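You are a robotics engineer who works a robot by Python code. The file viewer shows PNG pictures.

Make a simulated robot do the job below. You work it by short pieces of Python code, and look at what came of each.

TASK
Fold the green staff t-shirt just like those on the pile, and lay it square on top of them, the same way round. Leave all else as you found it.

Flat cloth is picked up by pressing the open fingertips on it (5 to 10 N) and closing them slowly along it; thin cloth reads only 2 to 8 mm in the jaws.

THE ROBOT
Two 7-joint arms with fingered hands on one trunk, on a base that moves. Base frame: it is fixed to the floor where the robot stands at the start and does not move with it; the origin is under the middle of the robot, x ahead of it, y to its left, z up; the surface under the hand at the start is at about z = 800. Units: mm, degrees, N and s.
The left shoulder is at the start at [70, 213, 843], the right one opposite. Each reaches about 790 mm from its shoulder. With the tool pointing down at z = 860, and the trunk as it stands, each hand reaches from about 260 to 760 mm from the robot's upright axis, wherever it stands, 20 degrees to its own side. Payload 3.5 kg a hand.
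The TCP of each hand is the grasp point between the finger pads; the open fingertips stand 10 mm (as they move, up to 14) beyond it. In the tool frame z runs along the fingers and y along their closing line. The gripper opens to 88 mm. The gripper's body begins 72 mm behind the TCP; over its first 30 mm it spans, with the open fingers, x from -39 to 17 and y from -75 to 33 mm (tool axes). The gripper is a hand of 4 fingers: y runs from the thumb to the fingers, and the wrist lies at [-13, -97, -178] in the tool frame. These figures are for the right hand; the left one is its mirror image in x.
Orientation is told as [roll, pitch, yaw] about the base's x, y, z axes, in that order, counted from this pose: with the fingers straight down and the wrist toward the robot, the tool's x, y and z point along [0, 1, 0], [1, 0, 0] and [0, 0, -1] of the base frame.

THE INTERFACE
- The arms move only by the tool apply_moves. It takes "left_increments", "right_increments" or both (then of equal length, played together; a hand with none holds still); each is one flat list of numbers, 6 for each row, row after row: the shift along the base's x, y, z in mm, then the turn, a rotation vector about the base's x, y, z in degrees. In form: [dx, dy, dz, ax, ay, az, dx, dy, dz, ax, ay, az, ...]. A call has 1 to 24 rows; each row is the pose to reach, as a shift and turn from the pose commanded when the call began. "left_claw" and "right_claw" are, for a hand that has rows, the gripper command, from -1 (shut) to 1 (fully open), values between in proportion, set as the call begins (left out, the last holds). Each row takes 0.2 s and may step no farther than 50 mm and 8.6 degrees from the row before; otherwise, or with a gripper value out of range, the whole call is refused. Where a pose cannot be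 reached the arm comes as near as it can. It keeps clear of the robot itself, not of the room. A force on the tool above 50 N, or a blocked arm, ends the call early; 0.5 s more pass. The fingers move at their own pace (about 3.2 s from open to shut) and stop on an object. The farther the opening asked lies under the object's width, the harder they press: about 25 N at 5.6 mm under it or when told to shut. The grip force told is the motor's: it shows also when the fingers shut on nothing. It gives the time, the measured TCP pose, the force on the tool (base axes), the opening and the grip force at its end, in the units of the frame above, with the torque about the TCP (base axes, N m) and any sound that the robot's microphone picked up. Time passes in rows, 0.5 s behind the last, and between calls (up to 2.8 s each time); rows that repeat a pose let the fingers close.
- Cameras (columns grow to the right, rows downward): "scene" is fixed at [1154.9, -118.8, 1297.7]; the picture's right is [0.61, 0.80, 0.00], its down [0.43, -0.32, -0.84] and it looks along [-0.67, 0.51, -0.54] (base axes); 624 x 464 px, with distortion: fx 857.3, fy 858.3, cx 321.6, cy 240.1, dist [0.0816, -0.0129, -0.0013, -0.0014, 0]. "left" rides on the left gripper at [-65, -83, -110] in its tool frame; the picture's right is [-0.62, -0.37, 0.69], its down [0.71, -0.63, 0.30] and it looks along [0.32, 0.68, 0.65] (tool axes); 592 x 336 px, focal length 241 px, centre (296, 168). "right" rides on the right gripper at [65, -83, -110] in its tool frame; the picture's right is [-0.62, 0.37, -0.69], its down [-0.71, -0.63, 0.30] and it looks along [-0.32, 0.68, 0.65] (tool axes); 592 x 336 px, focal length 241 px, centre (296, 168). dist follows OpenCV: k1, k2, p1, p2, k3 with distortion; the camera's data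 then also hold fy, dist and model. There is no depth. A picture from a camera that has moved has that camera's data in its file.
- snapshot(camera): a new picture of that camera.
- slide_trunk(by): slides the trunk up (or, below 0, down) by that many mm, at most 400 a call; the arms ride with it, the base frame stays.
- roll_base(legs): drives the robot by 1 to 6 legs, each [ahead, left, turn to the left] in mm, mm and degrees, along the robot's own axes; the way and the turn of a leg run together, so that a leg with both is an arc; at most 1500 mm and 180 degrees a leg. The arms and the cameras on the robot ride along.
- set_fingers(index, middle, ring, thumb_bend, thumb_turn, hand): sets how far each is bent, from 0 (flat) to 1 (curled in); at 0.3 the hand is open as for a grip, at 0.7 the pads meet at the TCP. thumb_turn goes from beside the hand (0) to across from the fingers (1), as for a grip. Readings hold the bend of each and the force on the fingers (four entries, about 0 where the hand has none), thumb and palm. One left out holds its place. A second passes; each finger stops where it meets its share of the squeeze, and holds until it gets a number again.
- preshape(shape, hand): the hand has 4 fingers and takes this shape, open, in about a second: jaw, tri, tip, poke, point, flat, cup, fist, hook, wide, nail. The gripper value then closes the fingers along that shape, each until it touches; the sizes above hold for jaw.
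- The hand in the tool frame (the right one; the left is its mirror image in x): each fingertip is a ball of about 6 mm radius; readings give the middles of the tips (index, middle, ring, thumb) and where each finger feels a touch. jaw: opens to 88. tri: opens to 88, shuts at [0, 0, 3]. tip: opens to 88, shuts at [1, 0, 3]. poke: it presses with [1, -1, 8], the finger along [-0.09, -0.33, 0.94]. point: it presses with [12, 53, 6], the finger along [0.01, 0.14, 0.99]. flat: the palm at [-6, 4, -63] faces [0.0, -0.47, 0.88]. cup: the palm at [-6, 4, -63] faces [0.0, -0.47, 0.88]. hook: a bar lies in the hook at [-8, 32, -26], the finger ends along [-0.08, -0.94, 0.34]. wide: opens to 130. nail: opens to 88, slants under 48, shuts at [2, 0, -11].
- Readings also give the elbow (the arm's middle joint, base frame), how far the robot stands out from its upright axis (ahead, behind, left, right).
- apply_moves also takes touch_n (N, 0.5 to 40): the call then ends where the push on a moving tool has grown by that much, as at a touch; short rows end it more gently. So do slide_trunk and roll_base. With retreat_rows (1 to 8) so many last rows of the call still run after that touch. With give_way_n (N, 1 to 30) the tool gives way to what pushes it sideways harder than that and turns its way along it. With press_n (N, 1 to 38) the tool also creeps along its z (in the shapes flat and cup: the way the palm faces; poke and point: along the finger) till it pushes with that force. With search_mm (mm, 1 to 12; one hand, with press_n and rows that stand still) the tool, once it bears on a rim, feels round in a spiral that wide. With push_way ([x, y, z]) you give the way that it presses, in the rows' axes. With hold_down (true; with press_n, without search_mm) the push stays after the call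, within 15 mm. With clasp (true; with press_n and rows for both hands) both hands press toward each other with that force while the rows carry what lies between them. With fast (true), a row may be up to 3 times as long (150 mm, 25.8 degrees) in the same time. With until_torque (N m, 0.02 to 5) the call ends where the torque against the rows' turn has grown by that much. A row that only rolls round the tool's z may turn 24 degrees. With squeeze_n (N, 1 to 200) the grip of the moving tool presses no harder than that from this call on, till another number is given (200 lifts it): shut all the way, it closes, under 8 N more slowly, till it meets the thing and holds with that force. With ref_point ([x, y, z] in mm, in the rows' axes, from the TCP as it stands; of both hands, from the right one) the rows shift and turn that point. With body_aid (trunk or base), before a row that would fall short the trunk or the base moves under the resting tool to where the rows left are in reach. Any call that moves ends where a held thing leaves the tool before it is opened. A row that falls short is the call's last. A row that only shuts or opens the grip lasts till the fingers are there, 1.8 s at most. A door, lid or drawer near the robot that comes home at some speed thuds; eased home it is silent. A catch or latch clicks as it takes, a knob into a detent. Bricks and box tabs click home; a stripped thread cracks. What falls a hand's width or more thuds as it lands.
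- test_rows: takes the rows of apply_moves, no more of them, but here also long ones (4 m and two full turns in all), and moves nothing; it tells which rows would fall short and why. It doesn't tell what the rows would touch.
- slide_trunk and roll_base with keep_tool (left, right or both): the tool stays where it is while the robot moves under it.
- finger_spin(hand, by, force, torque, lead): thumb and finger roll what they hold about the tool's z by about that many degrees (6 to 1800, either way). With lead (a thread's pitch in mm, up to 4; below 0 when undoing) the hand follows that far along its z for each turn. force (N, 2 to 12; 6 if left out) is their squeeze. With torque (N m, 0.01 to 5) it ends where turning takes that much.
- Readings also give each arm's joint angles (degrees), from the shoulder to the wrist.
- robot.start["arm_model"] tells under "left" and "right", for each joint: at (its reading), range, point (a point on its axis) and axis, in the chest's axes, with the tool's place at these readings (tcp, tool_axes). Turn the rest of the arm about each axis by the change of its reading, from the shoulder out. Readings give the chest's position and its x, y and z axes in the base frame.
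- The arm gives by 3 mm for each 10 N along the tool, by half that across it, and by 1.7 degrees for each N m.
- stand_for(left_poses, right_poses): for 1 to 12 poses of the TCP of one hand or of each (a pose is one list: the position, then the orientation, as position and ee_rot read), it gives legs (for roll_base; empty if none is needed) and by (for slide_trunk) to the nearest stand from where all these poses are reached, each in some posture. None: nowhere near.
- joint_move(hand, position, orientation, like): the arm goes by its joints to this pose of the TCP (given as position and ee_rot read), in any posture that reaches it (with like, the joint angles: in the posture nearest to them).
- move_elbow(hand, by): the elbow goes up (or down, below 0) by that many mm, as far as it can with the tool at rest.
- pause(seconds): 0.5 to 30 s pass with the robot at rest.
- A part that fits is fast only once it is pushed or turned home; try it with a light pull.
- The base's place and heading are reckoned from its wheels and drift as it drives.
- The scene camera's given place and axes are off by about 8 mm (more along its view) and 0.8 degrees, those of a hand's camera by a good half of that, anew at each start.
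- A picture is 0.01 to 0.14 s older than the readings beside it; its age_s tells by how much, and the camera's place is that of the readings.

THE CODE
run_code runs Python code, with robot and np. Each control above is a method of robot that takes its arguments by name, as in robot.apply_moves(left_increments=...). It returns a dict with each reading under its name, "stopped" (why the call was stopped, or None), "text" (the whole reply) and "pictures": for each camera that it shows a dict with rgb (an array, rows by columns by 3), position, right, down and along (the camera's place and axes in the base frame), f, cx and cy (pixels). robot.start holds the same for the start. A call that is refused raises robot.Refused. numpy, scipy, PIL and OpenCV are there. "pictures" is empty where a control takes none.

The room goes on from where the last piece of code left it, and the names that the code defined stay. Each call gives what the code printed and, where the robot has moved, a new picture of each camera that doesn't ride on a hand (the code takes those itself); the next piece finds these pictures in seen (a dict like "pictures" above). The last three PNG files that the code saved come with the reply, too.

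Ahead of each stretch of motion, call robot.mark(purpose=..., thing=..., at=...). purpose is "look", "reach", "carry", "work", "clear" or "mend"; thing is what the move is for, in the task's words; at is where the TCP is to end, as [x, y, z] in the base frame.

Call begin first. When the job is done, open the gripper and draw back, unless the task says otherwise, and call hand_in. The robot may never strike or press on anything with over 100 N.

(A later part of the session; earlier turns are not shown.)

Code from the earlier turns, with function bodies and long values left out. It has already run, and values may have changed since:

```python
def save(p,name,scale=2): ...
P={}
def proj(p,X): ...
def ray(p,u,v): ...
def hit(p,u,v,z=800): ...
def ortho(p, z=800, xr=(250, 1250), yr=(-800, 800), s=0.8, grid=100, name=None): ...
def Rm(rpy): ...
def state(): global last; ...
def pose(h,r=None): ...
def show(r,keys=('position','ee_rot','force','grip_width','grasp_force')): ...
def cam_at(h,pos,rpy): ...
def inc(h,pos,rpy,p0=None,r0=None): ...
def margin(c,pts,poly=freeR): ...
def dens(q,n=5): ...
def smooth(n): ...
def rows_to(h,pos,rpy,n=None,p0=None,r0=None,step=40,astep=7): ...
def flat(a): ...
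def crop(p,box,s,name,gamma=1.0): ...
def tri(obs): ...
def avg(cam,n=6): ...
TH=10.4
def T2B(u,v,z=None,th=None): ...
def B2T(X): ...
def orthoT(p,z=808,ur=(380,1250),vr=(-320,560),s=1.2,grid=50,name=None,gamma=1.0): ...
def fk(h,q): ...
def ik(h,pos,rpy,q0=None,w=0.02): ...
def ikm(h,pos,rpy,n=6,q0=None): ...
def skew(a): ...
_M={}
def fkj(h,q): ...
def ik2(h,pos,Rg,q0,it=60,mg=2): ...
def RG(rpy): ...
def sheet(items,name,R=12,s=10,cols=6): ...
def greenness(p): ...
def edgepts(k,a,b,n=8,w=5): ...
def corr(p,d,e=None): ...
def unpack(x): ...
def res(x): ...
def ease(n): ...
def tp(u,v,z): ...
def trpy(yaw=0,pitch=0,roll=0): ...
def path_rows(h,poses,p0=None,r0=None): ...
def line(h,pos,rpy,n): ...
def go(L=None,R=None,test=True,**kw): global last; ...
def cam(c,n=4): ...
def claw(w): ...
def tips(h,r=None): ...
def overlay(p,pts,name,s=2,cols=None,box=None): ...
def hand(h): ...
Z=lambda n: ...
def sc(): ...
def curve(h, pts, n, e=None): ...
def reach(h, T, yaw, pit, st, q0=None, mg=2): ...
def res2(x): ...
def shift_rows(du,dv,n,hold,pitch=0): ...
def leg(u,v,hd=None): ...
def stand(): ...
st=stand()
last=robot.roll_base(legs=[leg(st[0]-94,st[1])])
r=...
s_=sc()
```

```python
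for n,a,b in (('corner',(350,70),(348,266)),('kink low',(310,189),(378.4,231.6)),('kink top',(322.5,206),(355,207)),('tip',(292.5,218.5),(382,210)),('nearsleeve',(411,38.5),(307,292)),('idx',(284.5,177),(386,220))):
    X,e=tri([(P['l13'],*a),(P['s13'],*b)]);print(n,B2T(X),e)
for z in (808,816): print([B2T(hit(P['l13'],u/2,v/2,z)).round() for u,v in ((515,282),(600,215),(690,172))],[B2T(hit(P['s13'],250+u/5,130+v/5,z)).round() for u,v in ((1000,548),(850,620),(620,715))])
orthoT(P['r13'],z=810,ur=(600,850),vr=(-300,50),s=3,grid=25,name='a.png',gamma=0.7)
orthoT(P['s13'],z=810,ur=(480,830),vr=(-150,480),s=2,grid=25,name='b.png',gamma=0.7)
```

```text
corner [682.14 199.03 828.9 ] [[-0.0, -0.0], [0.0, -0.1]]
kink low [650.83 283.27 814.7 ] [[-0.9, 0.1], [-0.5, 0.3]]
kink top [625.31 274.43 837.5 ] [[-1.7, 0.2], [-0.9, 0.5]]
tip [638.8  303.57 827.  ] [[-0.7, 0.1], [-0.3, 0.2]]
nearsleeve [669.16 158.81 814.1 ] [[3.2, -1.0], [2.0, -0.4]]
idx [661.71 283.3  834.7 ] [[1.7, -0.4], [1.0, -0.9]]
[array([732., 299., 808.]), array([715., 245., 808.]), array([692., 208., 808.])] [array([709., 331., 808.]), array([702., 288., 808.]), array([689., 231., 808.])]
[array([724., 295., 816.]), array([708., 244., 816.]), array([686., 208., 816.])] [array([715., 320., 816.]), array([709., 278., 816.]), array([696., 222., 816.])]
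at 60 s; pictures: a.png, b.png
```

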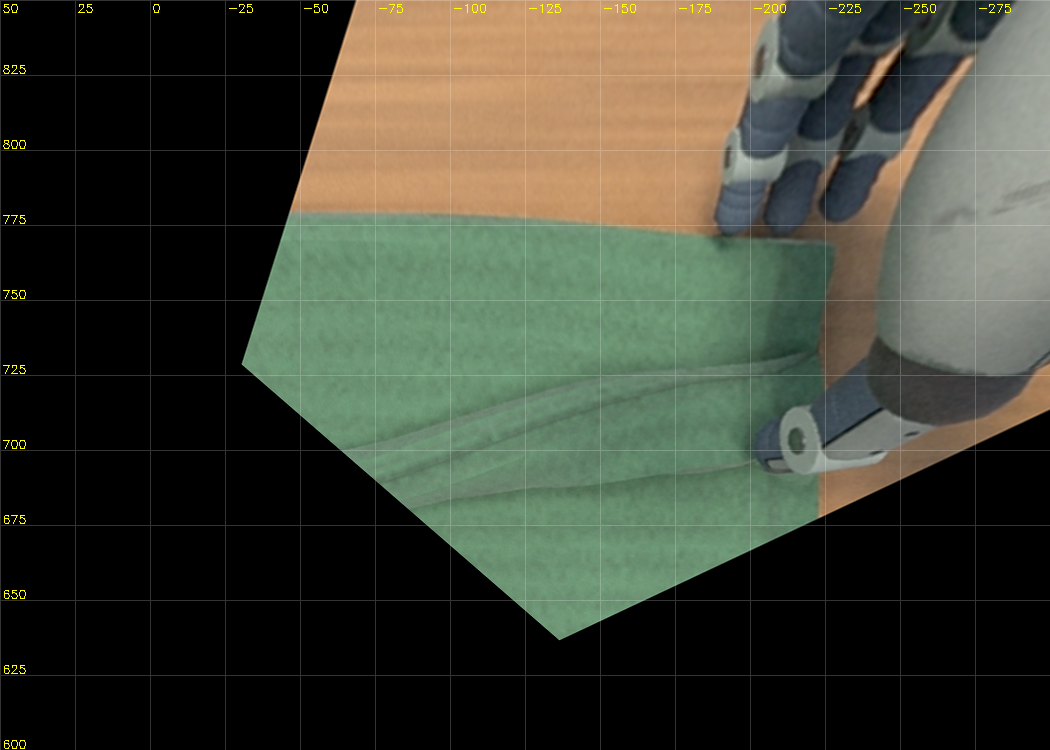

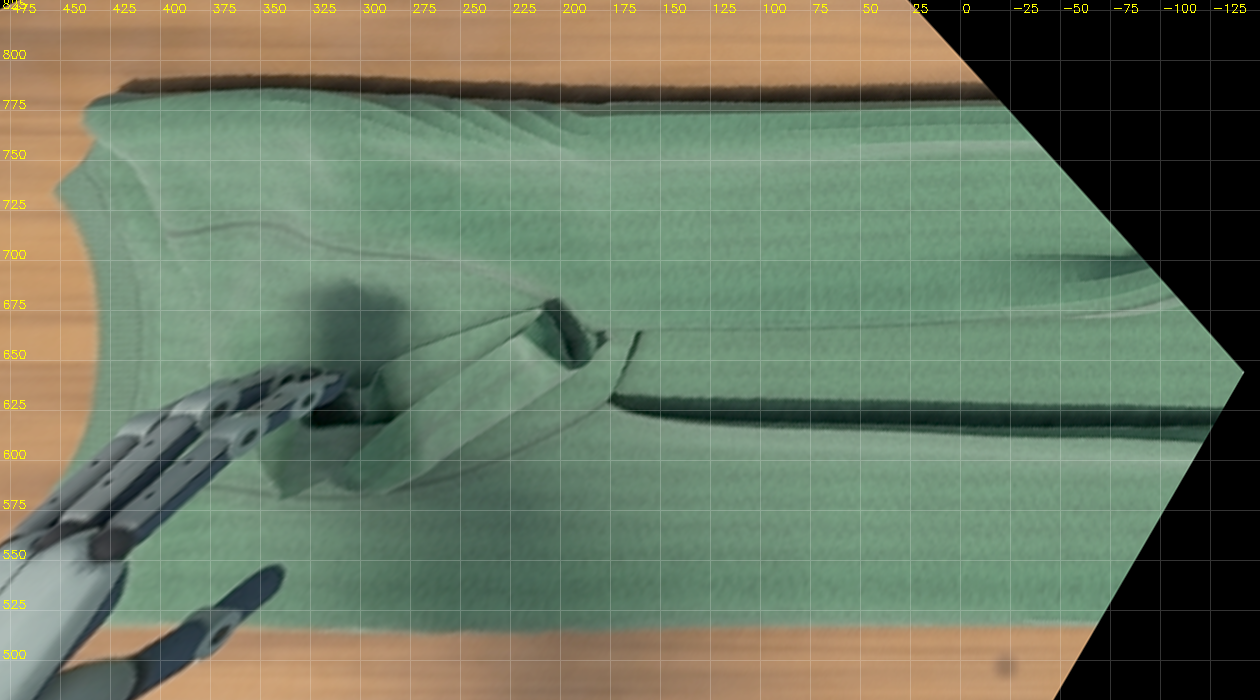

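```python
robot.mark(purpose='work',thing='green t-shirt: stroke the far sleeve and side flat',at=list(map(float,tp(500,272,852))))
r=go(curve('left',[(637,279,838,0,14),(630,276,831,0,14),(570,274,831.5,0,16),(520,272,835,0,18),(503,272,854,0,18)],18),
     curve('right',[(722,-184,834,0,12),(708,-180,828,0,12),(665,-176,826,0,12),(612,-176,826,0,12),(597,-176,848,0,12)],18))
hand('left');hand('right')
s_=sc();P['s14']=s_;orthoT(s_,z=810,ur=(480,830),vr=(-150,480),s=2,grid=25,name='b.png',gamma=0.7)
for h in ('left','right'):
    p=cam(h,2);P[h[0]+'14']=p;save(p,h+'.png')
```

```text
t 64.0 stopped: None
  left {'position': [446.0, 357.2, 853.9], 'ee_rot': [-0.2, 18.0, 10.4], 'force': [0.3, -0.3, 0.0], 'grip_width': 61.6, 'grasp_force': 0.0}
  right {'position': [618.8, -65.8, 847.6], 'ee_rot': [0.0, 12.0, 10.1], 'force': [-0.2, 0.2, 0.3], 'grip_width': 55.3, 'grasp_force': 0.0}
    left T [503.2 270.8 853.9] ff [0.0, 0.0, 0.0, 0.0, 0.1, 0.0] tips [[-5.6, 36.1, 3.4], [9.2, 36.9, 3.9], [22.6, 36.3, -0.1], [0.1, -36.3, 3.3]]
    right T [ 596.8 -176.4  847.6] ff [0.0, 0.0, 0.0, 0.0, 0.0, 0.1] tips [[5.1, 33.7, 2.8], [-9.1, 34.2, 2.9], [-23.3, 33.5, -0.2], [-0.5, -34.4, 2.5]]
at 64 s; pictures: scene, b.png, left.png, right.png
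```

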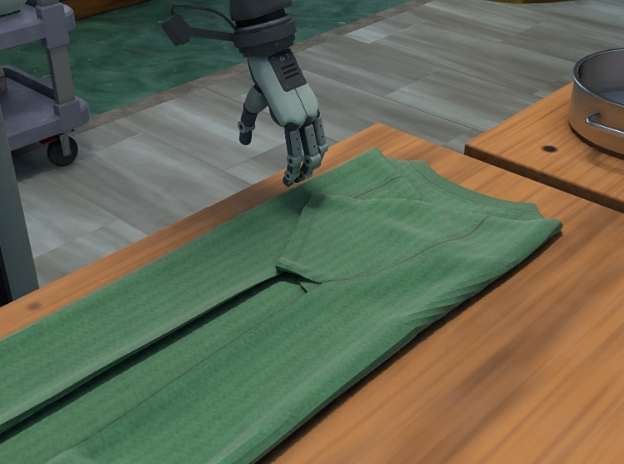

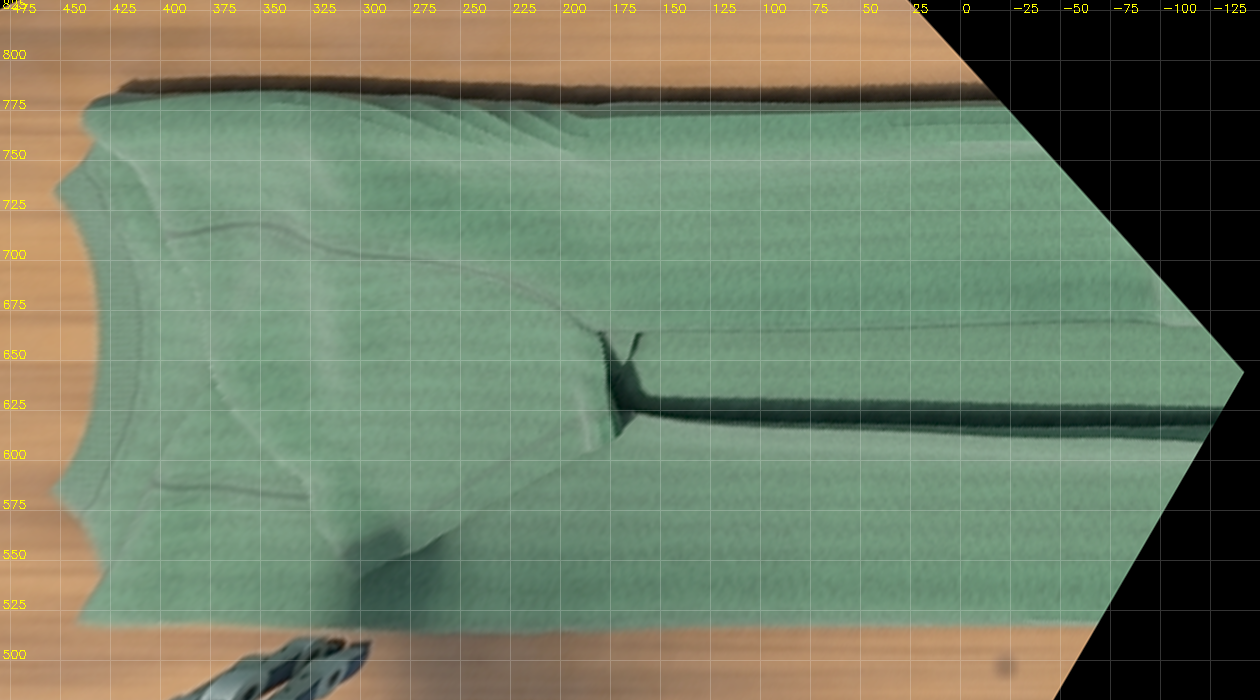

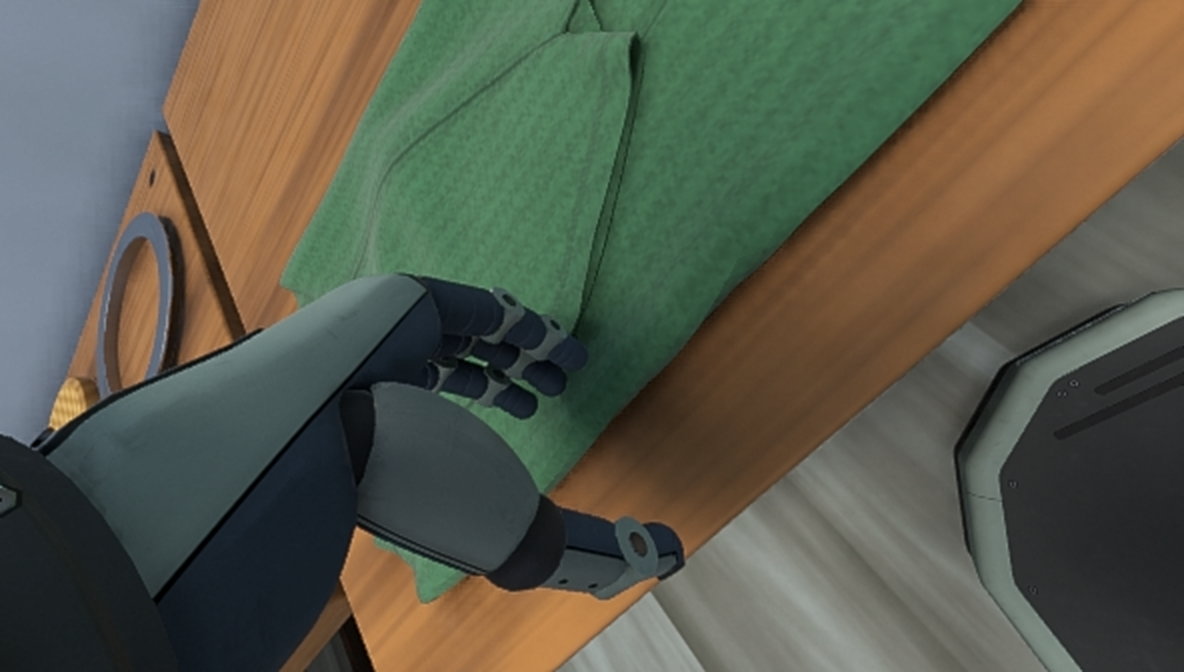

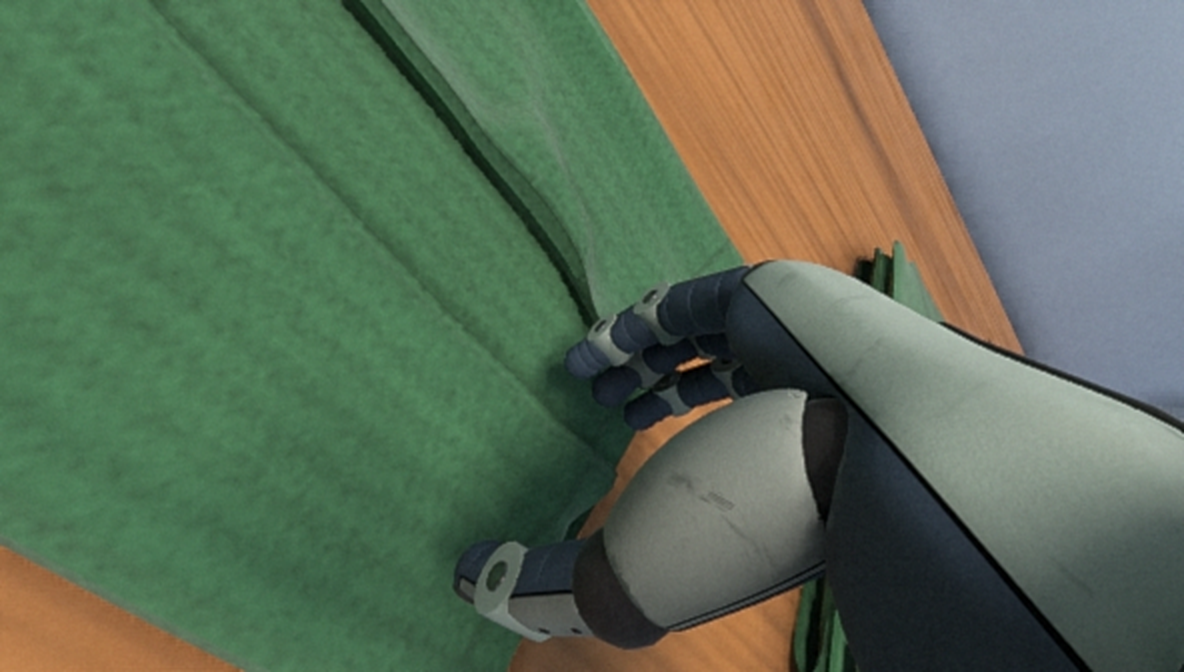

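```python
orthoT(P['r14'],z=808,ur=(450,850),vr=(-300,50),s=2.5,grid=25,name='a.png',gamma=0.7)
def track(h,seq,st,q0=None,mg=4):
    q=np.array(q0 if q0 is not None else last[h+'_joint angles'],float);out=[]
    for T,yaw,pit in seq:
        q1,e,pts=reach(h,T,yaw,pit,st,q,mg=mg);out.append((e,q1,pts))
        if e<3: q=q1
    return out
def vrange(h,u,yaw,z,st):
    # continuous range of v-v0 about the middle
    s=1 if h=='left' else -1
    o=track(h,[([st[0]+500,st[1]+s*150,z],yaw*t+st[2]*(1-t),0) for t in (0,.33,.66,1)]+[([u,st[1]+s*100,z],yaw,0)],st)
    if o[-1][0]>3: return None
    lim=[]
    for sg in (-1,1):
        q=o[-1][1];v=s*100
        while abs(v)<700:
            q1,e,_=reach(h,[u,st[1]+v+sg*20,z],yaw,0,st,q,mg=4)
            if e>2 or q1[3]<25: break
            q=q1;v+=sg*20
        lim.append(v)
    return lim
for st in [(127,0,-10,1143),(127,0,0,1143),(170,0,0,1143),(170,0,-10,1143)]:
    print(st)
    for nm,(uL,uR) in (('Lfar',(725,565)),('Rfar',(565,725))):
        print('  ',nm,[(z,vrange('left',uL,-90,z,st),vrange('right',uR,90,z,st)) for z in (812,1030)])
for st in [(170,0,-40,1143),(200,0,-50,1143)]:
    print(st,[(z,vrange('left',745,-90,z,st),vrange('right',545,-90,z,st)) for z in (812,1030)])
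```

```text
(127, 0, -10, 1143)
   Lfar [(812, [-120, 320], [-500, 160]), (1030, [-180, 380], [-520, 180])]
   Rfar [(812, [-300, 540], [-100, -100]), (1030, [-320, 560], [-220, -20])]
(127, 0, 0, 1143)
   Lfar [(812, [20, 160], [-520, 240]), (1030, [-80, 300], [-560, 240])]
   Rfar [(812, [-240, 520], [-260, 60]), (1030, [-240, 540], [-340, 100])]
(170, 0, 0, 1143)
   Lfar [(812, [-140, 340], [-560, 260]), (1030, [-180, 400], [-580, 260])]
   Rfar [(812, [-260, 560], [-380, 140]), (1030, [-260, 580], [-420, 180])]
(170, 0, -10, 1143)
   Lfar [(812, [-240, 400], [-540, 180]), (1030, [-260, 440], [-560, 200])]
   Rfar [(812, [-320, 580], [-300, 60]), (1030, [-320, 480], [-360, 80])]
(170, 0, -40, 1143) [(812, [-380, 380], None), (1030, [-400, 260], None)]
(200, 0, -50, 1143) [(812, [-460, 300], None), (1030, [-460, 180], None)]
at 64 s; pictures: a.png
```

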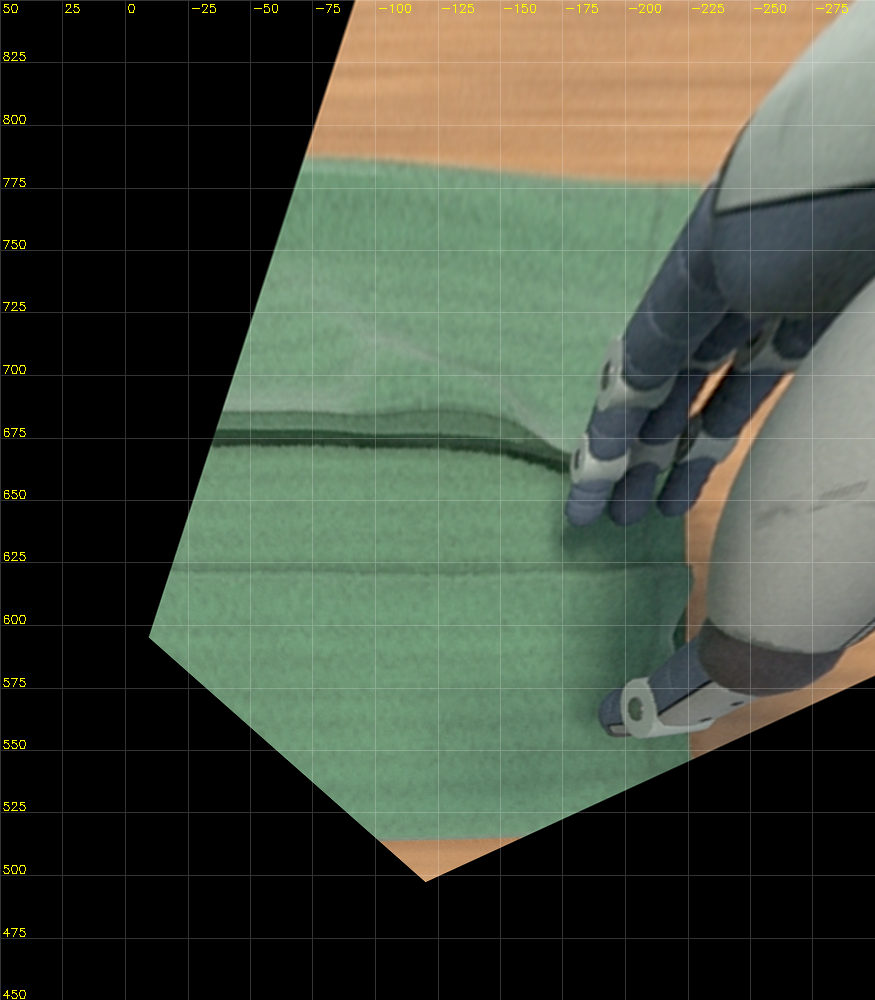

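```python
st=(178,-10,-10,1143)
for h,u,y in (('left',735,-90),('right',552,90)):
    o=track(h,[([600,-10+(100 if h=='left' else -200),880],y*.3,0),([u,-100 if h=='left' else -189,860],y*.7,0),([u,-189,812],y,0),([u,-170,812],y,0),([u,-100,960],y,0),([u,0,1040],y,0)],st)
    print(h,[(round(e),q.round().tolist()) for e,q,_ in o[2:]])
robot.mark(purpose='reach',thing='green t-shirt: hem corners',at=list(map(float,tp(735,-189,815))))
last=robot.roll_base(legs=[leg(178,-10)]);print(last['stopped'],stand());hand('left');hand('right')
l=B2T(pose('left')[0]);rr=B2T(pose('right')[0])
r=go(curve('left',[(640,20,885,-40,6),(725,-160,868,-83,0),(735,-189,845,-90,0)],17),curve('right',[(600,-235,872,40,6),(558,-195,860,83,0),(552,-189,845,90,0)],17),left_claw=claw(42),right_claw=claw(42))
if r:
    print(last['left_joint angles'],last['right_joint angles'],last['left_elbow'],last['right_elbow'])
    for h in ('left','right'):
        p=cam(h,2);P[h[0]+'15']=p;T=tips(h);G=T.copy();G[:,2]=806;overlay(p,[T,G],h+'.png')
```

```text
left [(0, [94.0, -17.0, -2.0, 41.0, -40.0, -27.0, -35.0]), (0, [96.0, -16.0, -4.0, 46.0, -42.0, -24.0, -37.0]), (0, [123.0, -11.0, -7.0, 69.0, -55.0, -26.0, -35.0]), (0, [134.0, -1.0, -13.0, 76.0, -64.0, -35.0, -38.0])]
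right [(0, [118.0, 18.0, 11.0, 110.0, -17.0, -20.0, -104.0]), (0, [117.0, 16.0, 13.0, 110.0, -17.0, -18.0, -102.0]), (0, [141.0, 13.0, 25.0, 118.0, -13.0, -26.0, -82.0]), (0, [147.0, 5.0, 41.0, 110.0, -12.0, -31.0, -62.0])]
None [ 172.85   -9.36   -9.8  1142.5 ]
    left T [552.9 179.8 854.4] ff [0.0, 0.1, 0.1, 0.0, 0.1, 0.0] tips [[-5.6, 36.1, 3.4], [9.2, 36.9, 3.9], [22.6, 36.3, -0.1], [0.1, -36.3, 3.3]]
    right T [ 647.9 -267.3  848. ] ff [0.0, 0.1, 0.0, 0.0, 0.1, 0.0] tips [[5.1, 33.7, 2.8], [-9.1, 34.2, 2.9], [-23.3, 33.5, -0.2], [-0.5, -34.4, 2.5]]
t 69.6 stopped: None
  left {'position': [757.1, -53.8, 843.8], 'ee_rot': [-0.1, 0.3, -79.5], 'force': [0.3, -0.1, 0.0], 'grip_width': 41.6, 'grasp_force': 0.1}
  right {'position': [577.5, -86.2, 844.7], 'ee_rot': [0.0, -0.3, 100.5], 'force': [-0.1, 0.1, 0.0], 'grip_width': 41.2, 'grasp_force': 0.0}
[101.8, -14.5, 8.5, 49.9, -32.1, -30.0, -43.1] [124.6, 17.7, 10.2, 112.6, -18.5, -22.8, -101.5] [532.1, 159.1, 1173.9] [498.9, -273.9, 1280.0]
at 70 s; pictures: scene, left.png, right.png
```

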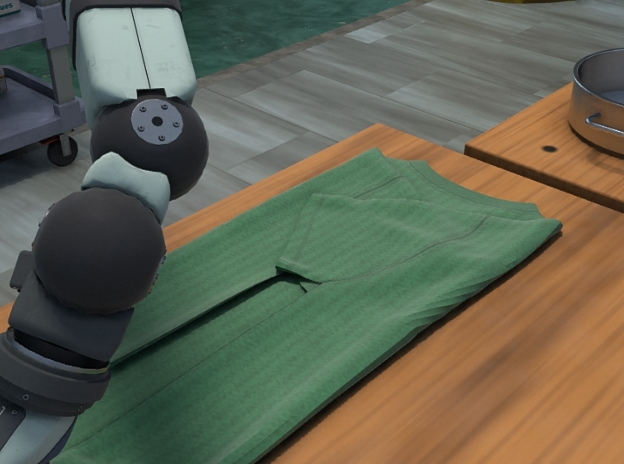

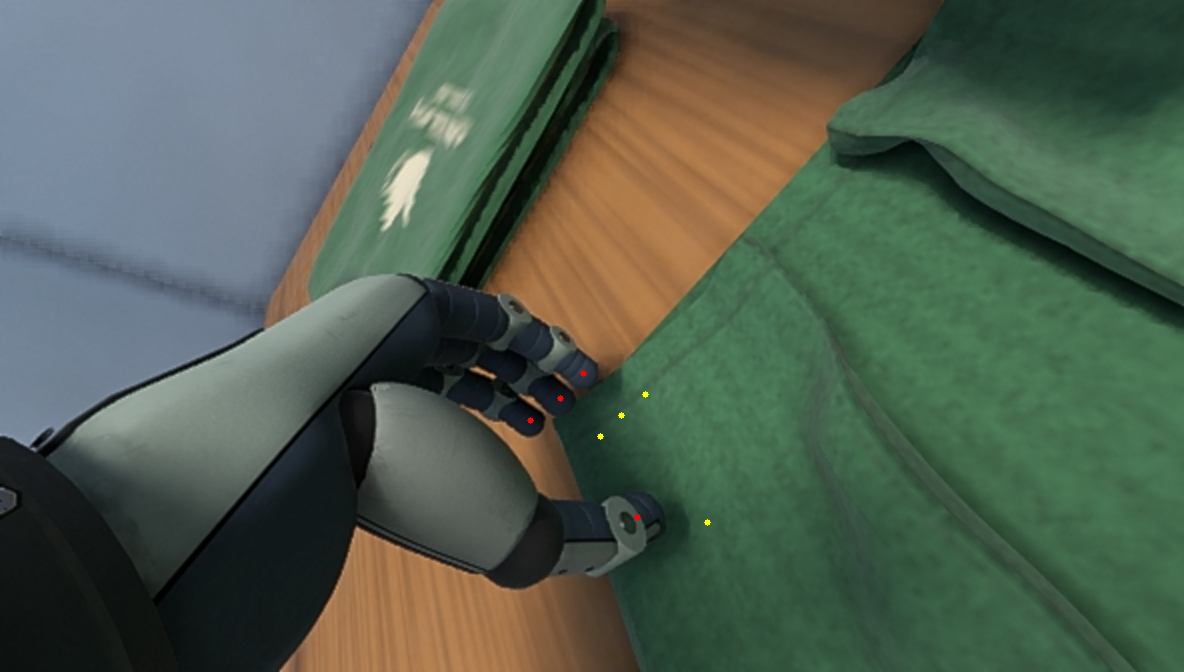

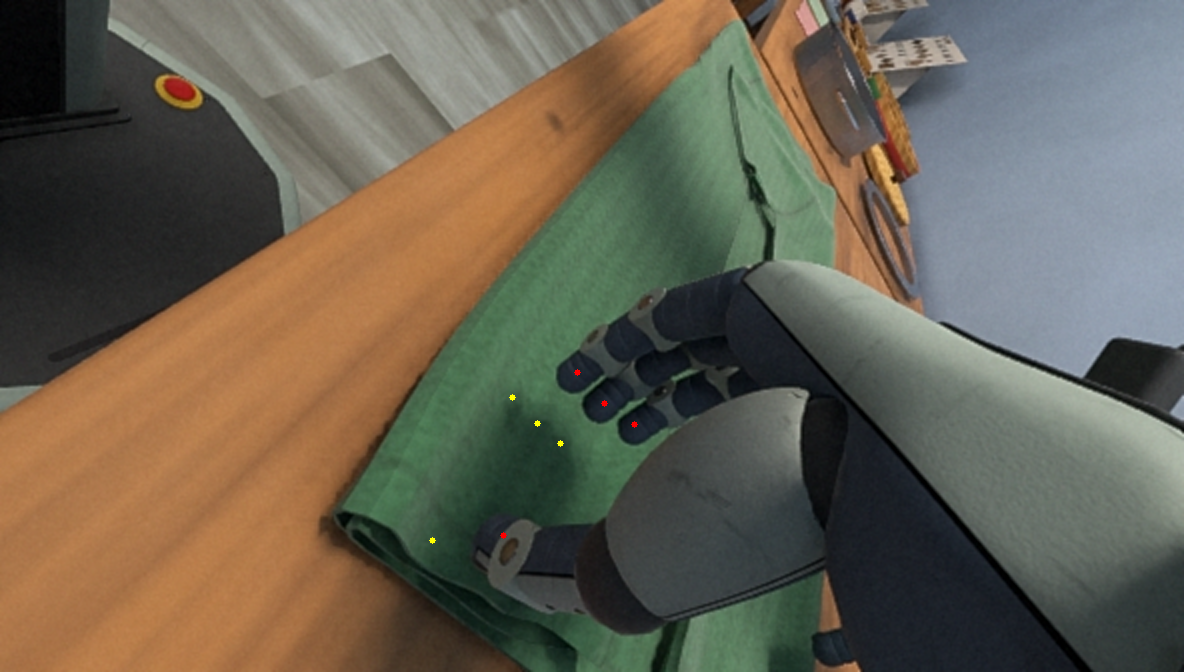

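```python
p=cam('left',6);P['l15']=p;crop(p,(140,0,330,160),6,'a.png',0.6)
r=go(line('left',tp(735,-190,819),trpy(-90),3),line('right',tp(552,-189,819),trpy(90),3))
go(Z(6),Z(6),test=False,press_n=8);hand('left');hand('right');print(last['left_torque'],last['right_torque'])
go(shift_rows(0,18,7,3),shift_rows(0,18,7,3),test=False,press_n=8,left_claw=-1,right_claw=-1);hand('left');hand('right')
for h in ('left','right'):
    p=cam(h,2);P[h[0]+'16']=p;save(p,h+'.png')
```

```text
t 71.4 stopped: None
  left {'position': [757.7, -53.2, 819.6], 'ee_rot': [0.2, -0.2, -79.5], 'force': [0.2, -0.5, 0.4], 'grip_width': 41.8, 'grasp_force': 0.0}
  right {'position': [577.2, -86.4, 818.7], 'ee_rot': [0.2, 0.3, 100.4], 'force': [-0.2, 0.2, 0.2], 'grip_width': 41.2, 'grasp_force': 0.0}
t 73.1 stopped: None
  left {'position': [757.7, -54.2, 817.2], 'ee_rot': [0.3, -0.7, -79.6], 'force': [-1.0, -0.1, 8.3], 'grip_width': 40.9, 'grasp_force': 0.0}
  right {'position': [576.9, -85.7, 813.4], 'ee_rot': [0.0, 0.2, 100.5], 'force': [0.4, -1.8, 7.6], 'grip_width': 41.8, 'grasp_force': 0.0}
    left T [ 735.5 -190.1  817.2] ff [0.0, 0.1, 0.1, 0.1, 0.0, 0.1] tips [[-5.2, 26.4, 3.6], [9.6, 26.0, 2.8], [22.5, 27.5, -0.2], [0.2, -28.2, 3.2]]
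    right T [ 552.  -188.4  813.4] ff [0.0, 0.1, 0.1, 0.0, 0.1, 0.1] tips [[5.1, 26.1, 4.4], [-10.2, 27.1, 3.4], [-22.9, 28.5, 0.3], [0.7, -28.3, 1.4]]
[-0.08, 0.01, -0.02] [0.06, 0.03, 0.01]
t 75.6 stopped: None
  left {'position': [754.0, -36.8, 817.1], 'ee_rot': [0.2, -0.5, -79.7], 'force': [-1.3, -1.4, 7.6], 'grip_width': 0.0, 'grasp_force': 25.1}
  right {'position': [574.2, -67.1, 813.5], 'ee_rot': [0.0, 0.3, 100.5], 'force': [-0.7, 0.9, 6.5], 'grip_width': 0.5, 'grasp_force': 25.3}
    left T [ 735.  -172.3  817.1] ff [0.0, 0.1, 0.1, 0.1, 0.1, 0.1] tips [[-4.3, 7.8, 4.5], [9.7, 4.8, 3.0], [22.9, 2.1, 0.8], [0.6, -9.3, 3.1]]
    right T [ 552.7 -169.7  813.5] ff [0.0, 0.0, 0.0, 0.0, 0.0, 0.1] tips [[4.4, 0.9, 3.0], [-8.7, 1.4, 3.2], [-23.8, 0.4, 0.8], [-1.3, -13.6, 1.6]]
at 76 s; pictures: scene, a.png, left.png, right.png
```

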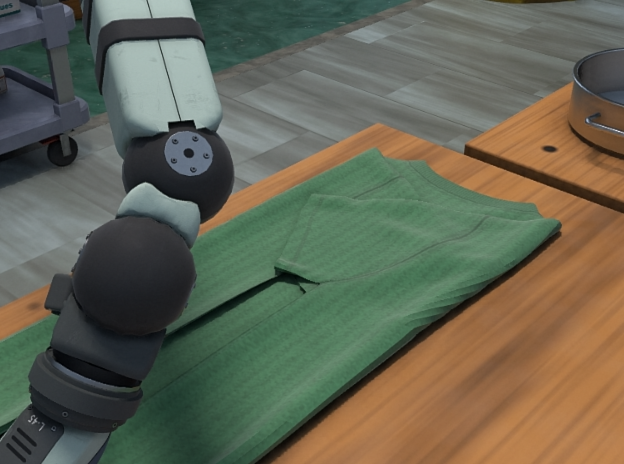

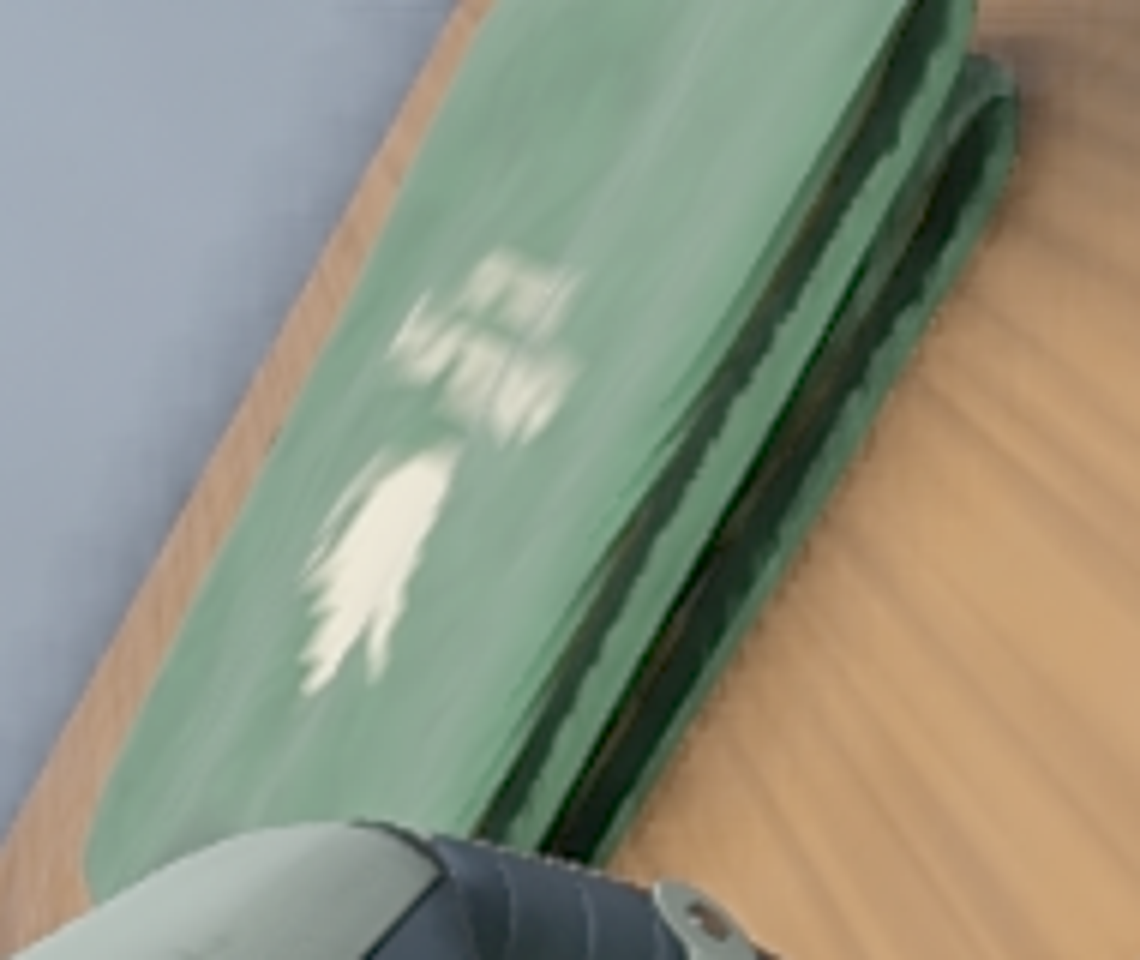

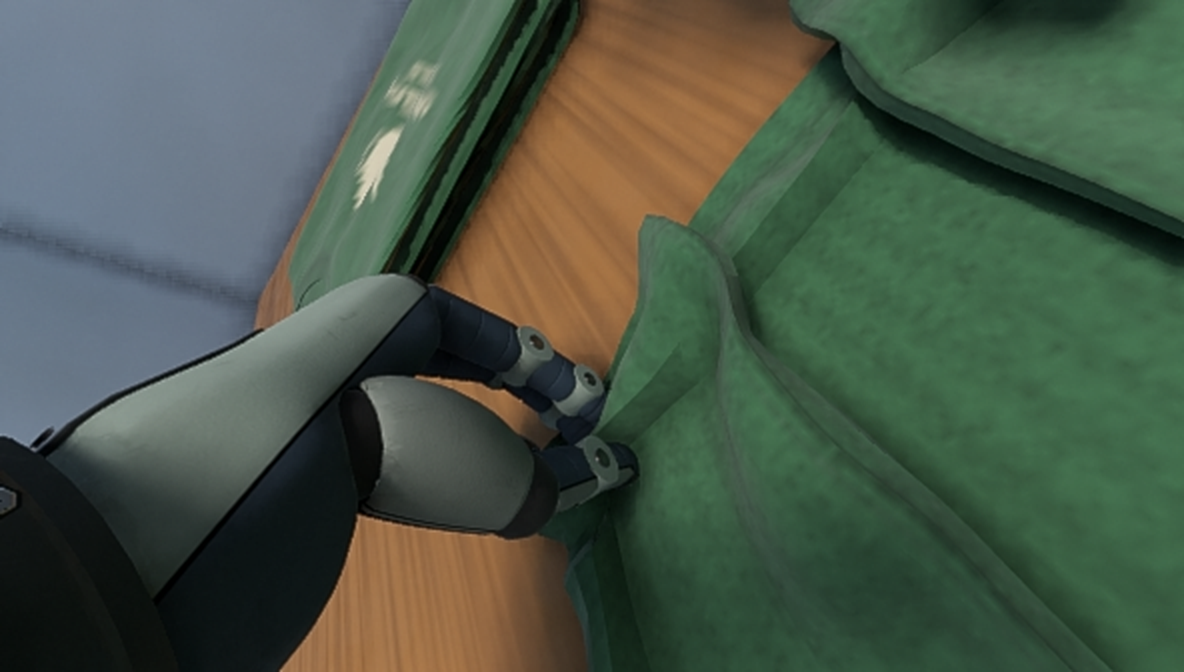

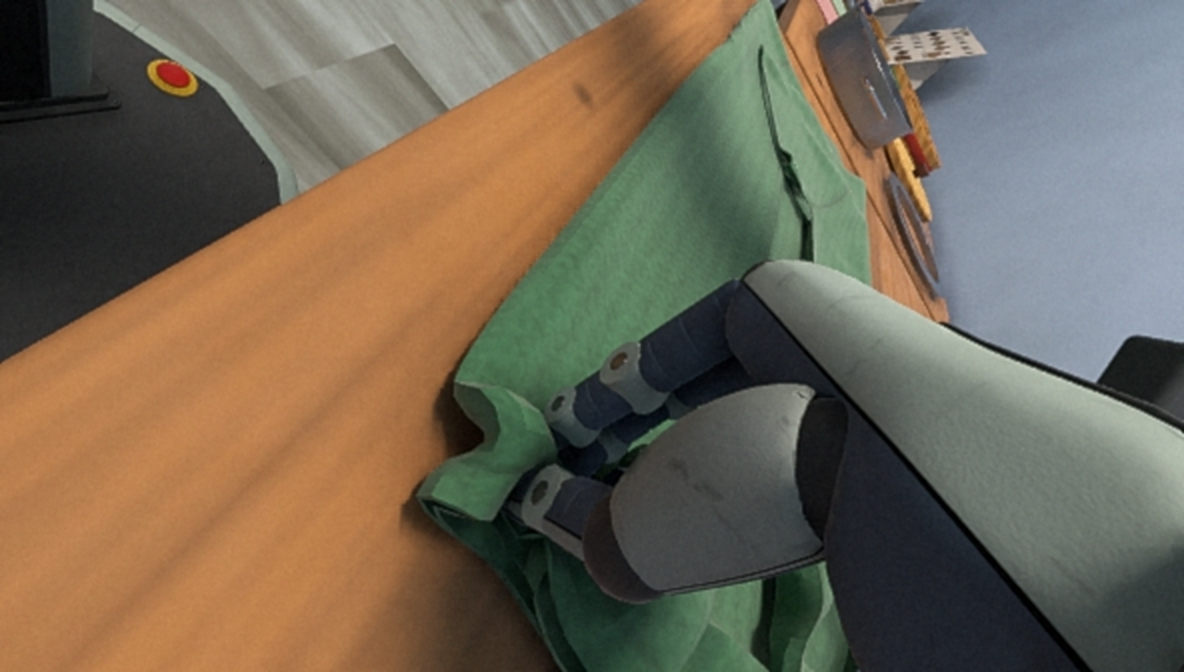

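```python
robot.mark(purpose='work',thing='green t-shirt: fold it in half, hem up to the shoulders',at=list(map(float,tp(735,385,845))))
r=go(curve('left',[(735,-160,860,-90,0),(735,-110,950,-90,0),(735,-40,1012,-90,0)],12),curve('right',[(552,-158,857,90,0),(552,-110,948,90,0),(552,-40,1010,90,0)],12))
hand('left');hand('right')
for h in ('left','right'):
    p=cam(h,2);P[h[0]+'17']=p;save(p,h+'.png')
```

```text
t 79.7 stopped: None
  left {'position': [730.9, 94.4, 1008.1], 'ee_rot': [-0.3, 0.3, -79.7], 'force': [0.0, -0.2, -0.3], 'grip_width': 0.0, 'grasp_force': 25.4}
  right {'position': [549.2, 59.1, 1006.6], 'ee_rot': [0.2, -0.2, 100.3], 'force': [0.1, -0.1, -0.4], 'grip_width': 0.0, 'grasp_force': 25.2}
    left T [ 735.9  -39.1 1008.1] ff [0.0, 0.0, 0.1, 0.0, 0.0, 0.1] tips [[-6.2, 6.6, 4.5], [5.4, 5.2, 2.9], [24.1, 0.9, 1.2], [-0.7, -8.4, 2.5]]
    right T [ 550.8  -41.  1006.6] ff [0.0, 0.1, 0.1, 0.0, 0.0, 0.0] tips [[4.4, 0.9, 3.0], [-9.1, 1.3, 5.1], [-22.7, -0.4, 0.5], [-1.3, -13.1, 2.6]]
at 80 s; pictures: scene, left.png, right.png
```

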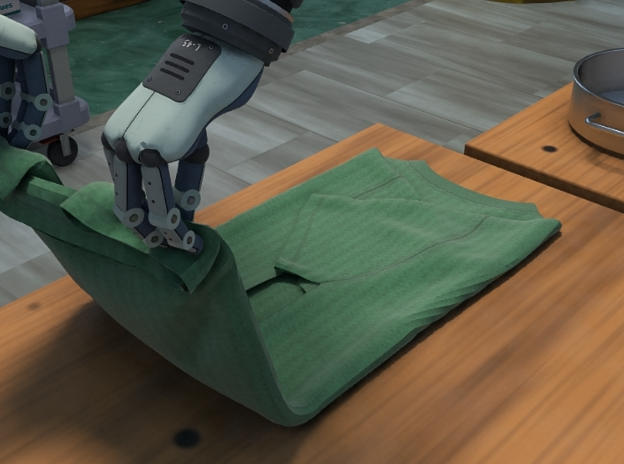

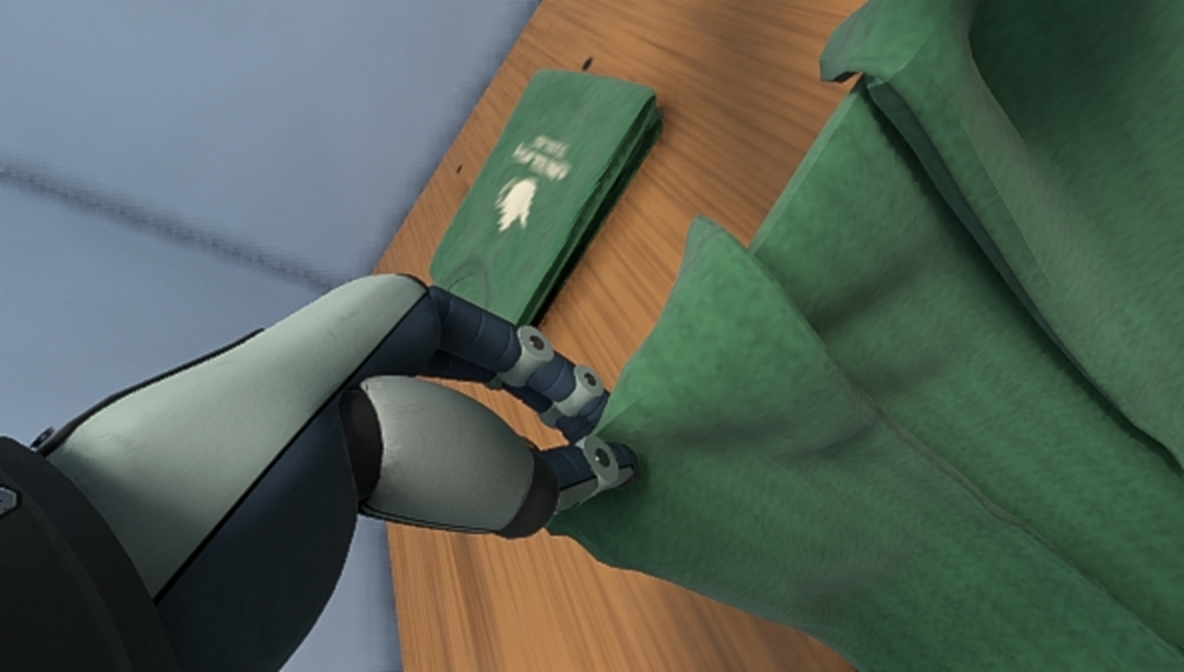

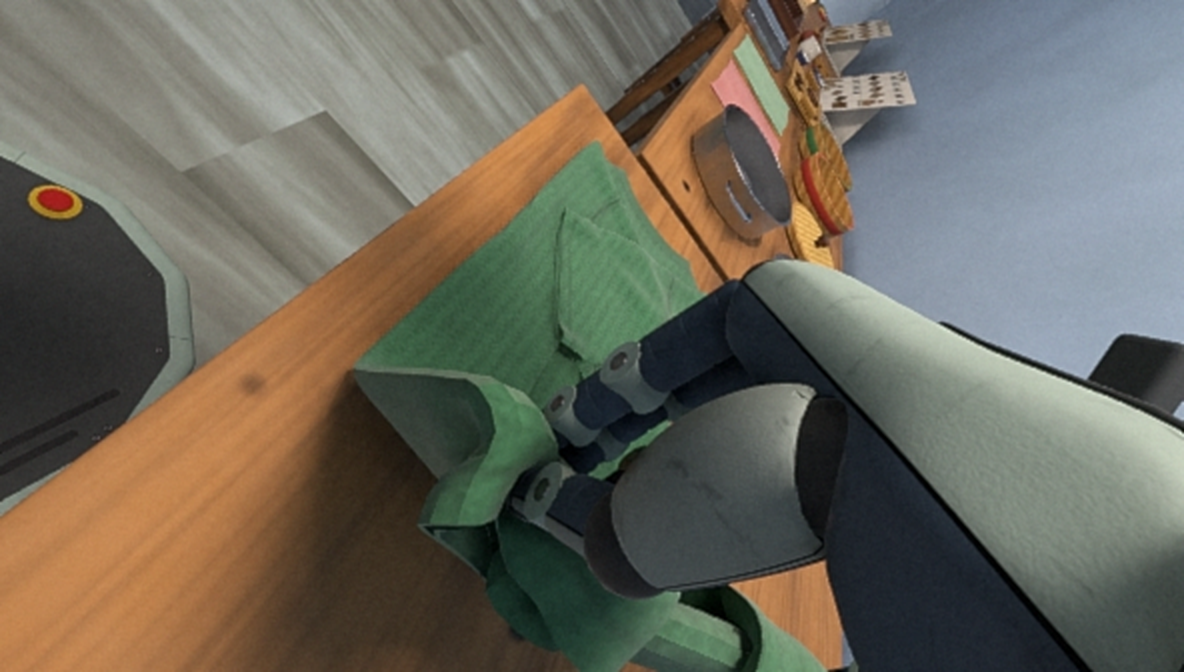

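```python
def best_ik(h,T,yaw,pit,st,seeds):
    o=[]
    lo,hi=_M[h][6]
    for s in seeds:
        q,e,pts=reach(h,T,yaw,pit,st,s,mg=5)
        if e<1.5: o.append((np.min(np.minimum(q-lo,hi-q)),q,pts))
    return max(o,key=lambda a:a[0]) if o else None
seedsR=[[120,10,20,100,0,0,0],[120,50,-30,110,-40,0,30],[110,-10,40,90,40,10,20],[100,80,-60,110,-60,0,60],[130,30,0,100,-30,20,60]]
seedsL=[[120,10,-20,100,0,0,-50],[110,-10,-10,70,-30,-20,-40],[120,40,30,100,30,-20,-80]]
for hd in (-10,-25,-40,-55):
  for v0 in (200,300,400,480):
    st=(178,v0,hd,1143);row=[]
    for h,T,y,S_ in (('left',[745,125,815],-90,seedsL),('right',[548,125,815],-90,seedsR),('right',[548,125,815],-70,seedsR),('right',[548,140,1080],-80,seedsR)):
        b=best_ik(h,T,y,0,st,S_);row.append(None if b is None else (round(b[0]),b[1].round().astype(int).tolist()))
    print(hd,v0,row[0] and row[0][0],row[1],row[2] and row[2][0],row[3] and row[3][0])
```

```text
-10 200 36 None None None
-10 300 18 (5, [114, -18, 40, 106, 66, -18, 99]) 7 5
-10 400 None (14, [118, -9, 26, 114, 55, -9, 94]) 14 5
-10 480 None (24, [119, 1, 16, 115, 51, -2, 84]) 22 5
-25 200 58 None None None
-25 300 44 None None None
-25 400 25 (6, [107, -12, 45, 95, 78, -5, 75]) 13 6
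-25 480 None (12, [109, -2, 39, 97, 72, 0, 67]) 21 9
-40 200 46 None None None
-40 300 54 None None None
-40 400 51 None None None
-40 480 36 (5, [102, -18, 46, 75, 76, -1, 52]) 8 9
-55 200 37 None None None
-55 300 44 None None None
-55 400 55 None 9 None
-55 480 62 None None None
at 80 s; pictures: none, as the robot has not moved
```

```python
def chk(h,seq,st,seed):
    lo,hi=_M[h][6];o=track(h,seq,st,seed,mg=3)
    return [(int(round(e)),int(np.min(np.minimum(q-lo,hi-q))),int(q[3])) for e,q,_ in o]
for st in [(190,330,-10,1143),(190,350,-14,1143),(190,370,-17,1143),(190,400,-20,1143)]:
    print(st)
    print(' fold L',chk('left',[([735,385,845],-90,0),([735,470,835],-90,12)],st,last['left_joint angles']),'R',chk('right',[([552,385,845],90,0),([552,480,835],90,-15)],st,last['right_joint angles']))
    print(' crease L',chk('left',[([745,115,815],-90,0),([745,150,950],-90,0),([720,200,1080],-80,0)],st,last['left_joint angles']),
     'R',[chk('right',[([548,115,815],y,0),([548,150,950],y,0),([530,165,1080],y+10,0)],st,[118,-9,26,114,55,-9,94]) for y in (-90,-75)])
```

```text
(190, 330, -10, 1143)
 fold L [(0, 29, 82), (0, 28, 84)] R [(0, 10, 105), (0, 6, 94)]
 crease L [(0, 4, 32), (0, 9, 56), (0, 14, 77)] R [[(0, 6, 113), (0, 10, 118), (0, 6, 119)], [(0, 5, 119), (0, 11, 125), (0, 3, 125)]]
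(190, 350, -14, 1143)
 fold L [(0, 30, 87), (0, 29, 89)] R [(0, 9, 103), (0, 5, 93)]
 crease L [(0, 6, 36), (0, 11, 59), (0, 15, 79)] R [[(0, 5, 111), (0, 9, 116), (0, 6, 117)], [(0, 4, 117), (0, 10, 123), (0, 3, 124)]]
(190, 370, -17, 1143)
 fold L [(0, 31, 89), (0, 30, 92)] R [(0, 9, 102), (0, 5, 92)]
 crease L [(0, 8, 36), (0, 12, 59), (0, 16, 80)] R [[(0, 5, 109), (0, 8, 115), (0, 6, 117)], [(0, 4, 115), (0, 9, 122), (0, 3, 123)]]
(190, 400, -20, 1143)
 fold L [(0, 30, 91), (0, 29, 94)] R [(0, 10, 102), (0, 7, 93)]
 crease L [(0, 8, 30), (0, 12, 56), (0, 15, 78)] R [[(0, 6, 107), (0, 9, 114), (0, 6, 116)], [(0, 5, 114), (0, 10, 121), (0, 3, 123)]]
at 80 s; pictures: none, as the robot has not moved
```

```python
last=robot.roll_base(legs=[leg(190,338,-13)]);print(last['stopped'],stand());hand('left');hand('right')
s_=sc();save(s_,'a.png',1)
r=go(curve('left',[(738,335,950,-90,0),(735,365,885,-90,-5),(735,372,850,-90,-10)],11),curve('right',[(554,338,948,90,0),(552,367,883,90,5),(552,374,848,90,10)],11))
hand('left');hand('right')
s_=sc();P['s18']=s_;orthoT(s_,z=808,ur=(450,850),vr=(0,520),s=2,grid=25,name='b.png',gamma=0.8)
for h in ('left','right'):
    p=cam(h,2);P[h[0]+'18']=p;save(p,h+'.png')
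```

```text
None [ 204.56  334.06  -13.   1143.1 ]
    left T [ 762.9  275.7 1007.9] ff [0.0, 0.0, 0.0, 0.0, 0.0, 0.0] tips [[-6.2, 6.6, 4.5], [5.4, 5.2, 2.9], [24.1, 0.9, 1.2], [-0.7, -8.4, 2.5]]
    right T [ 578.3  283.4 1006.6] ff [0.0, 0.0, 0.0, 0.0, 0.0, 0.1] tips [[4.4, 0.9, 3.0], [-9.1, 1.3, 5.1], [-22.7, -0.4, 0.5], [-1.3, -13.1, 2.6]]
t 86.3 stopped: None
  left {'position': [656.5, 497.6, 850.5], 'ee_rot': [0.1, -9.8, -79.7], 'force': [0.1, -0.1, 0.4], 'grip_width': 0.0, 'grasp_force': 25.6}
  right {'position': [475.3, 467.0, 848.8], 'ee_rot': [-0.2, 9.9, 100.3], 'force': [-0.3, 0.3, 0.1], 'grip_width': 0.0, 'grasp_force': 25.0}
    left T [735.5 370.9 850.5] ff [0.0, 0.0, 0.0, 0.0, 0.1, 0.0] tips [[-6.2, 6.6, 4.5], [5.4, 5.2, 2.9], [24.1, 0.9, 1.2], [-0.7, -8.4, 2.5]]
    right T [551.8 373.5 848.8] ff [0.1, 0.0, 0.0, 0.0, 0.1, 0.0] tips [[4.4, 0.9, 3.0], [-9.1, 1.3, 5.1], [-22.7, -0.4, 0.5], [-1.3, -13.1, 2.6]]
at 86 s; pictures: scene, b.png, left.png, right.png
```

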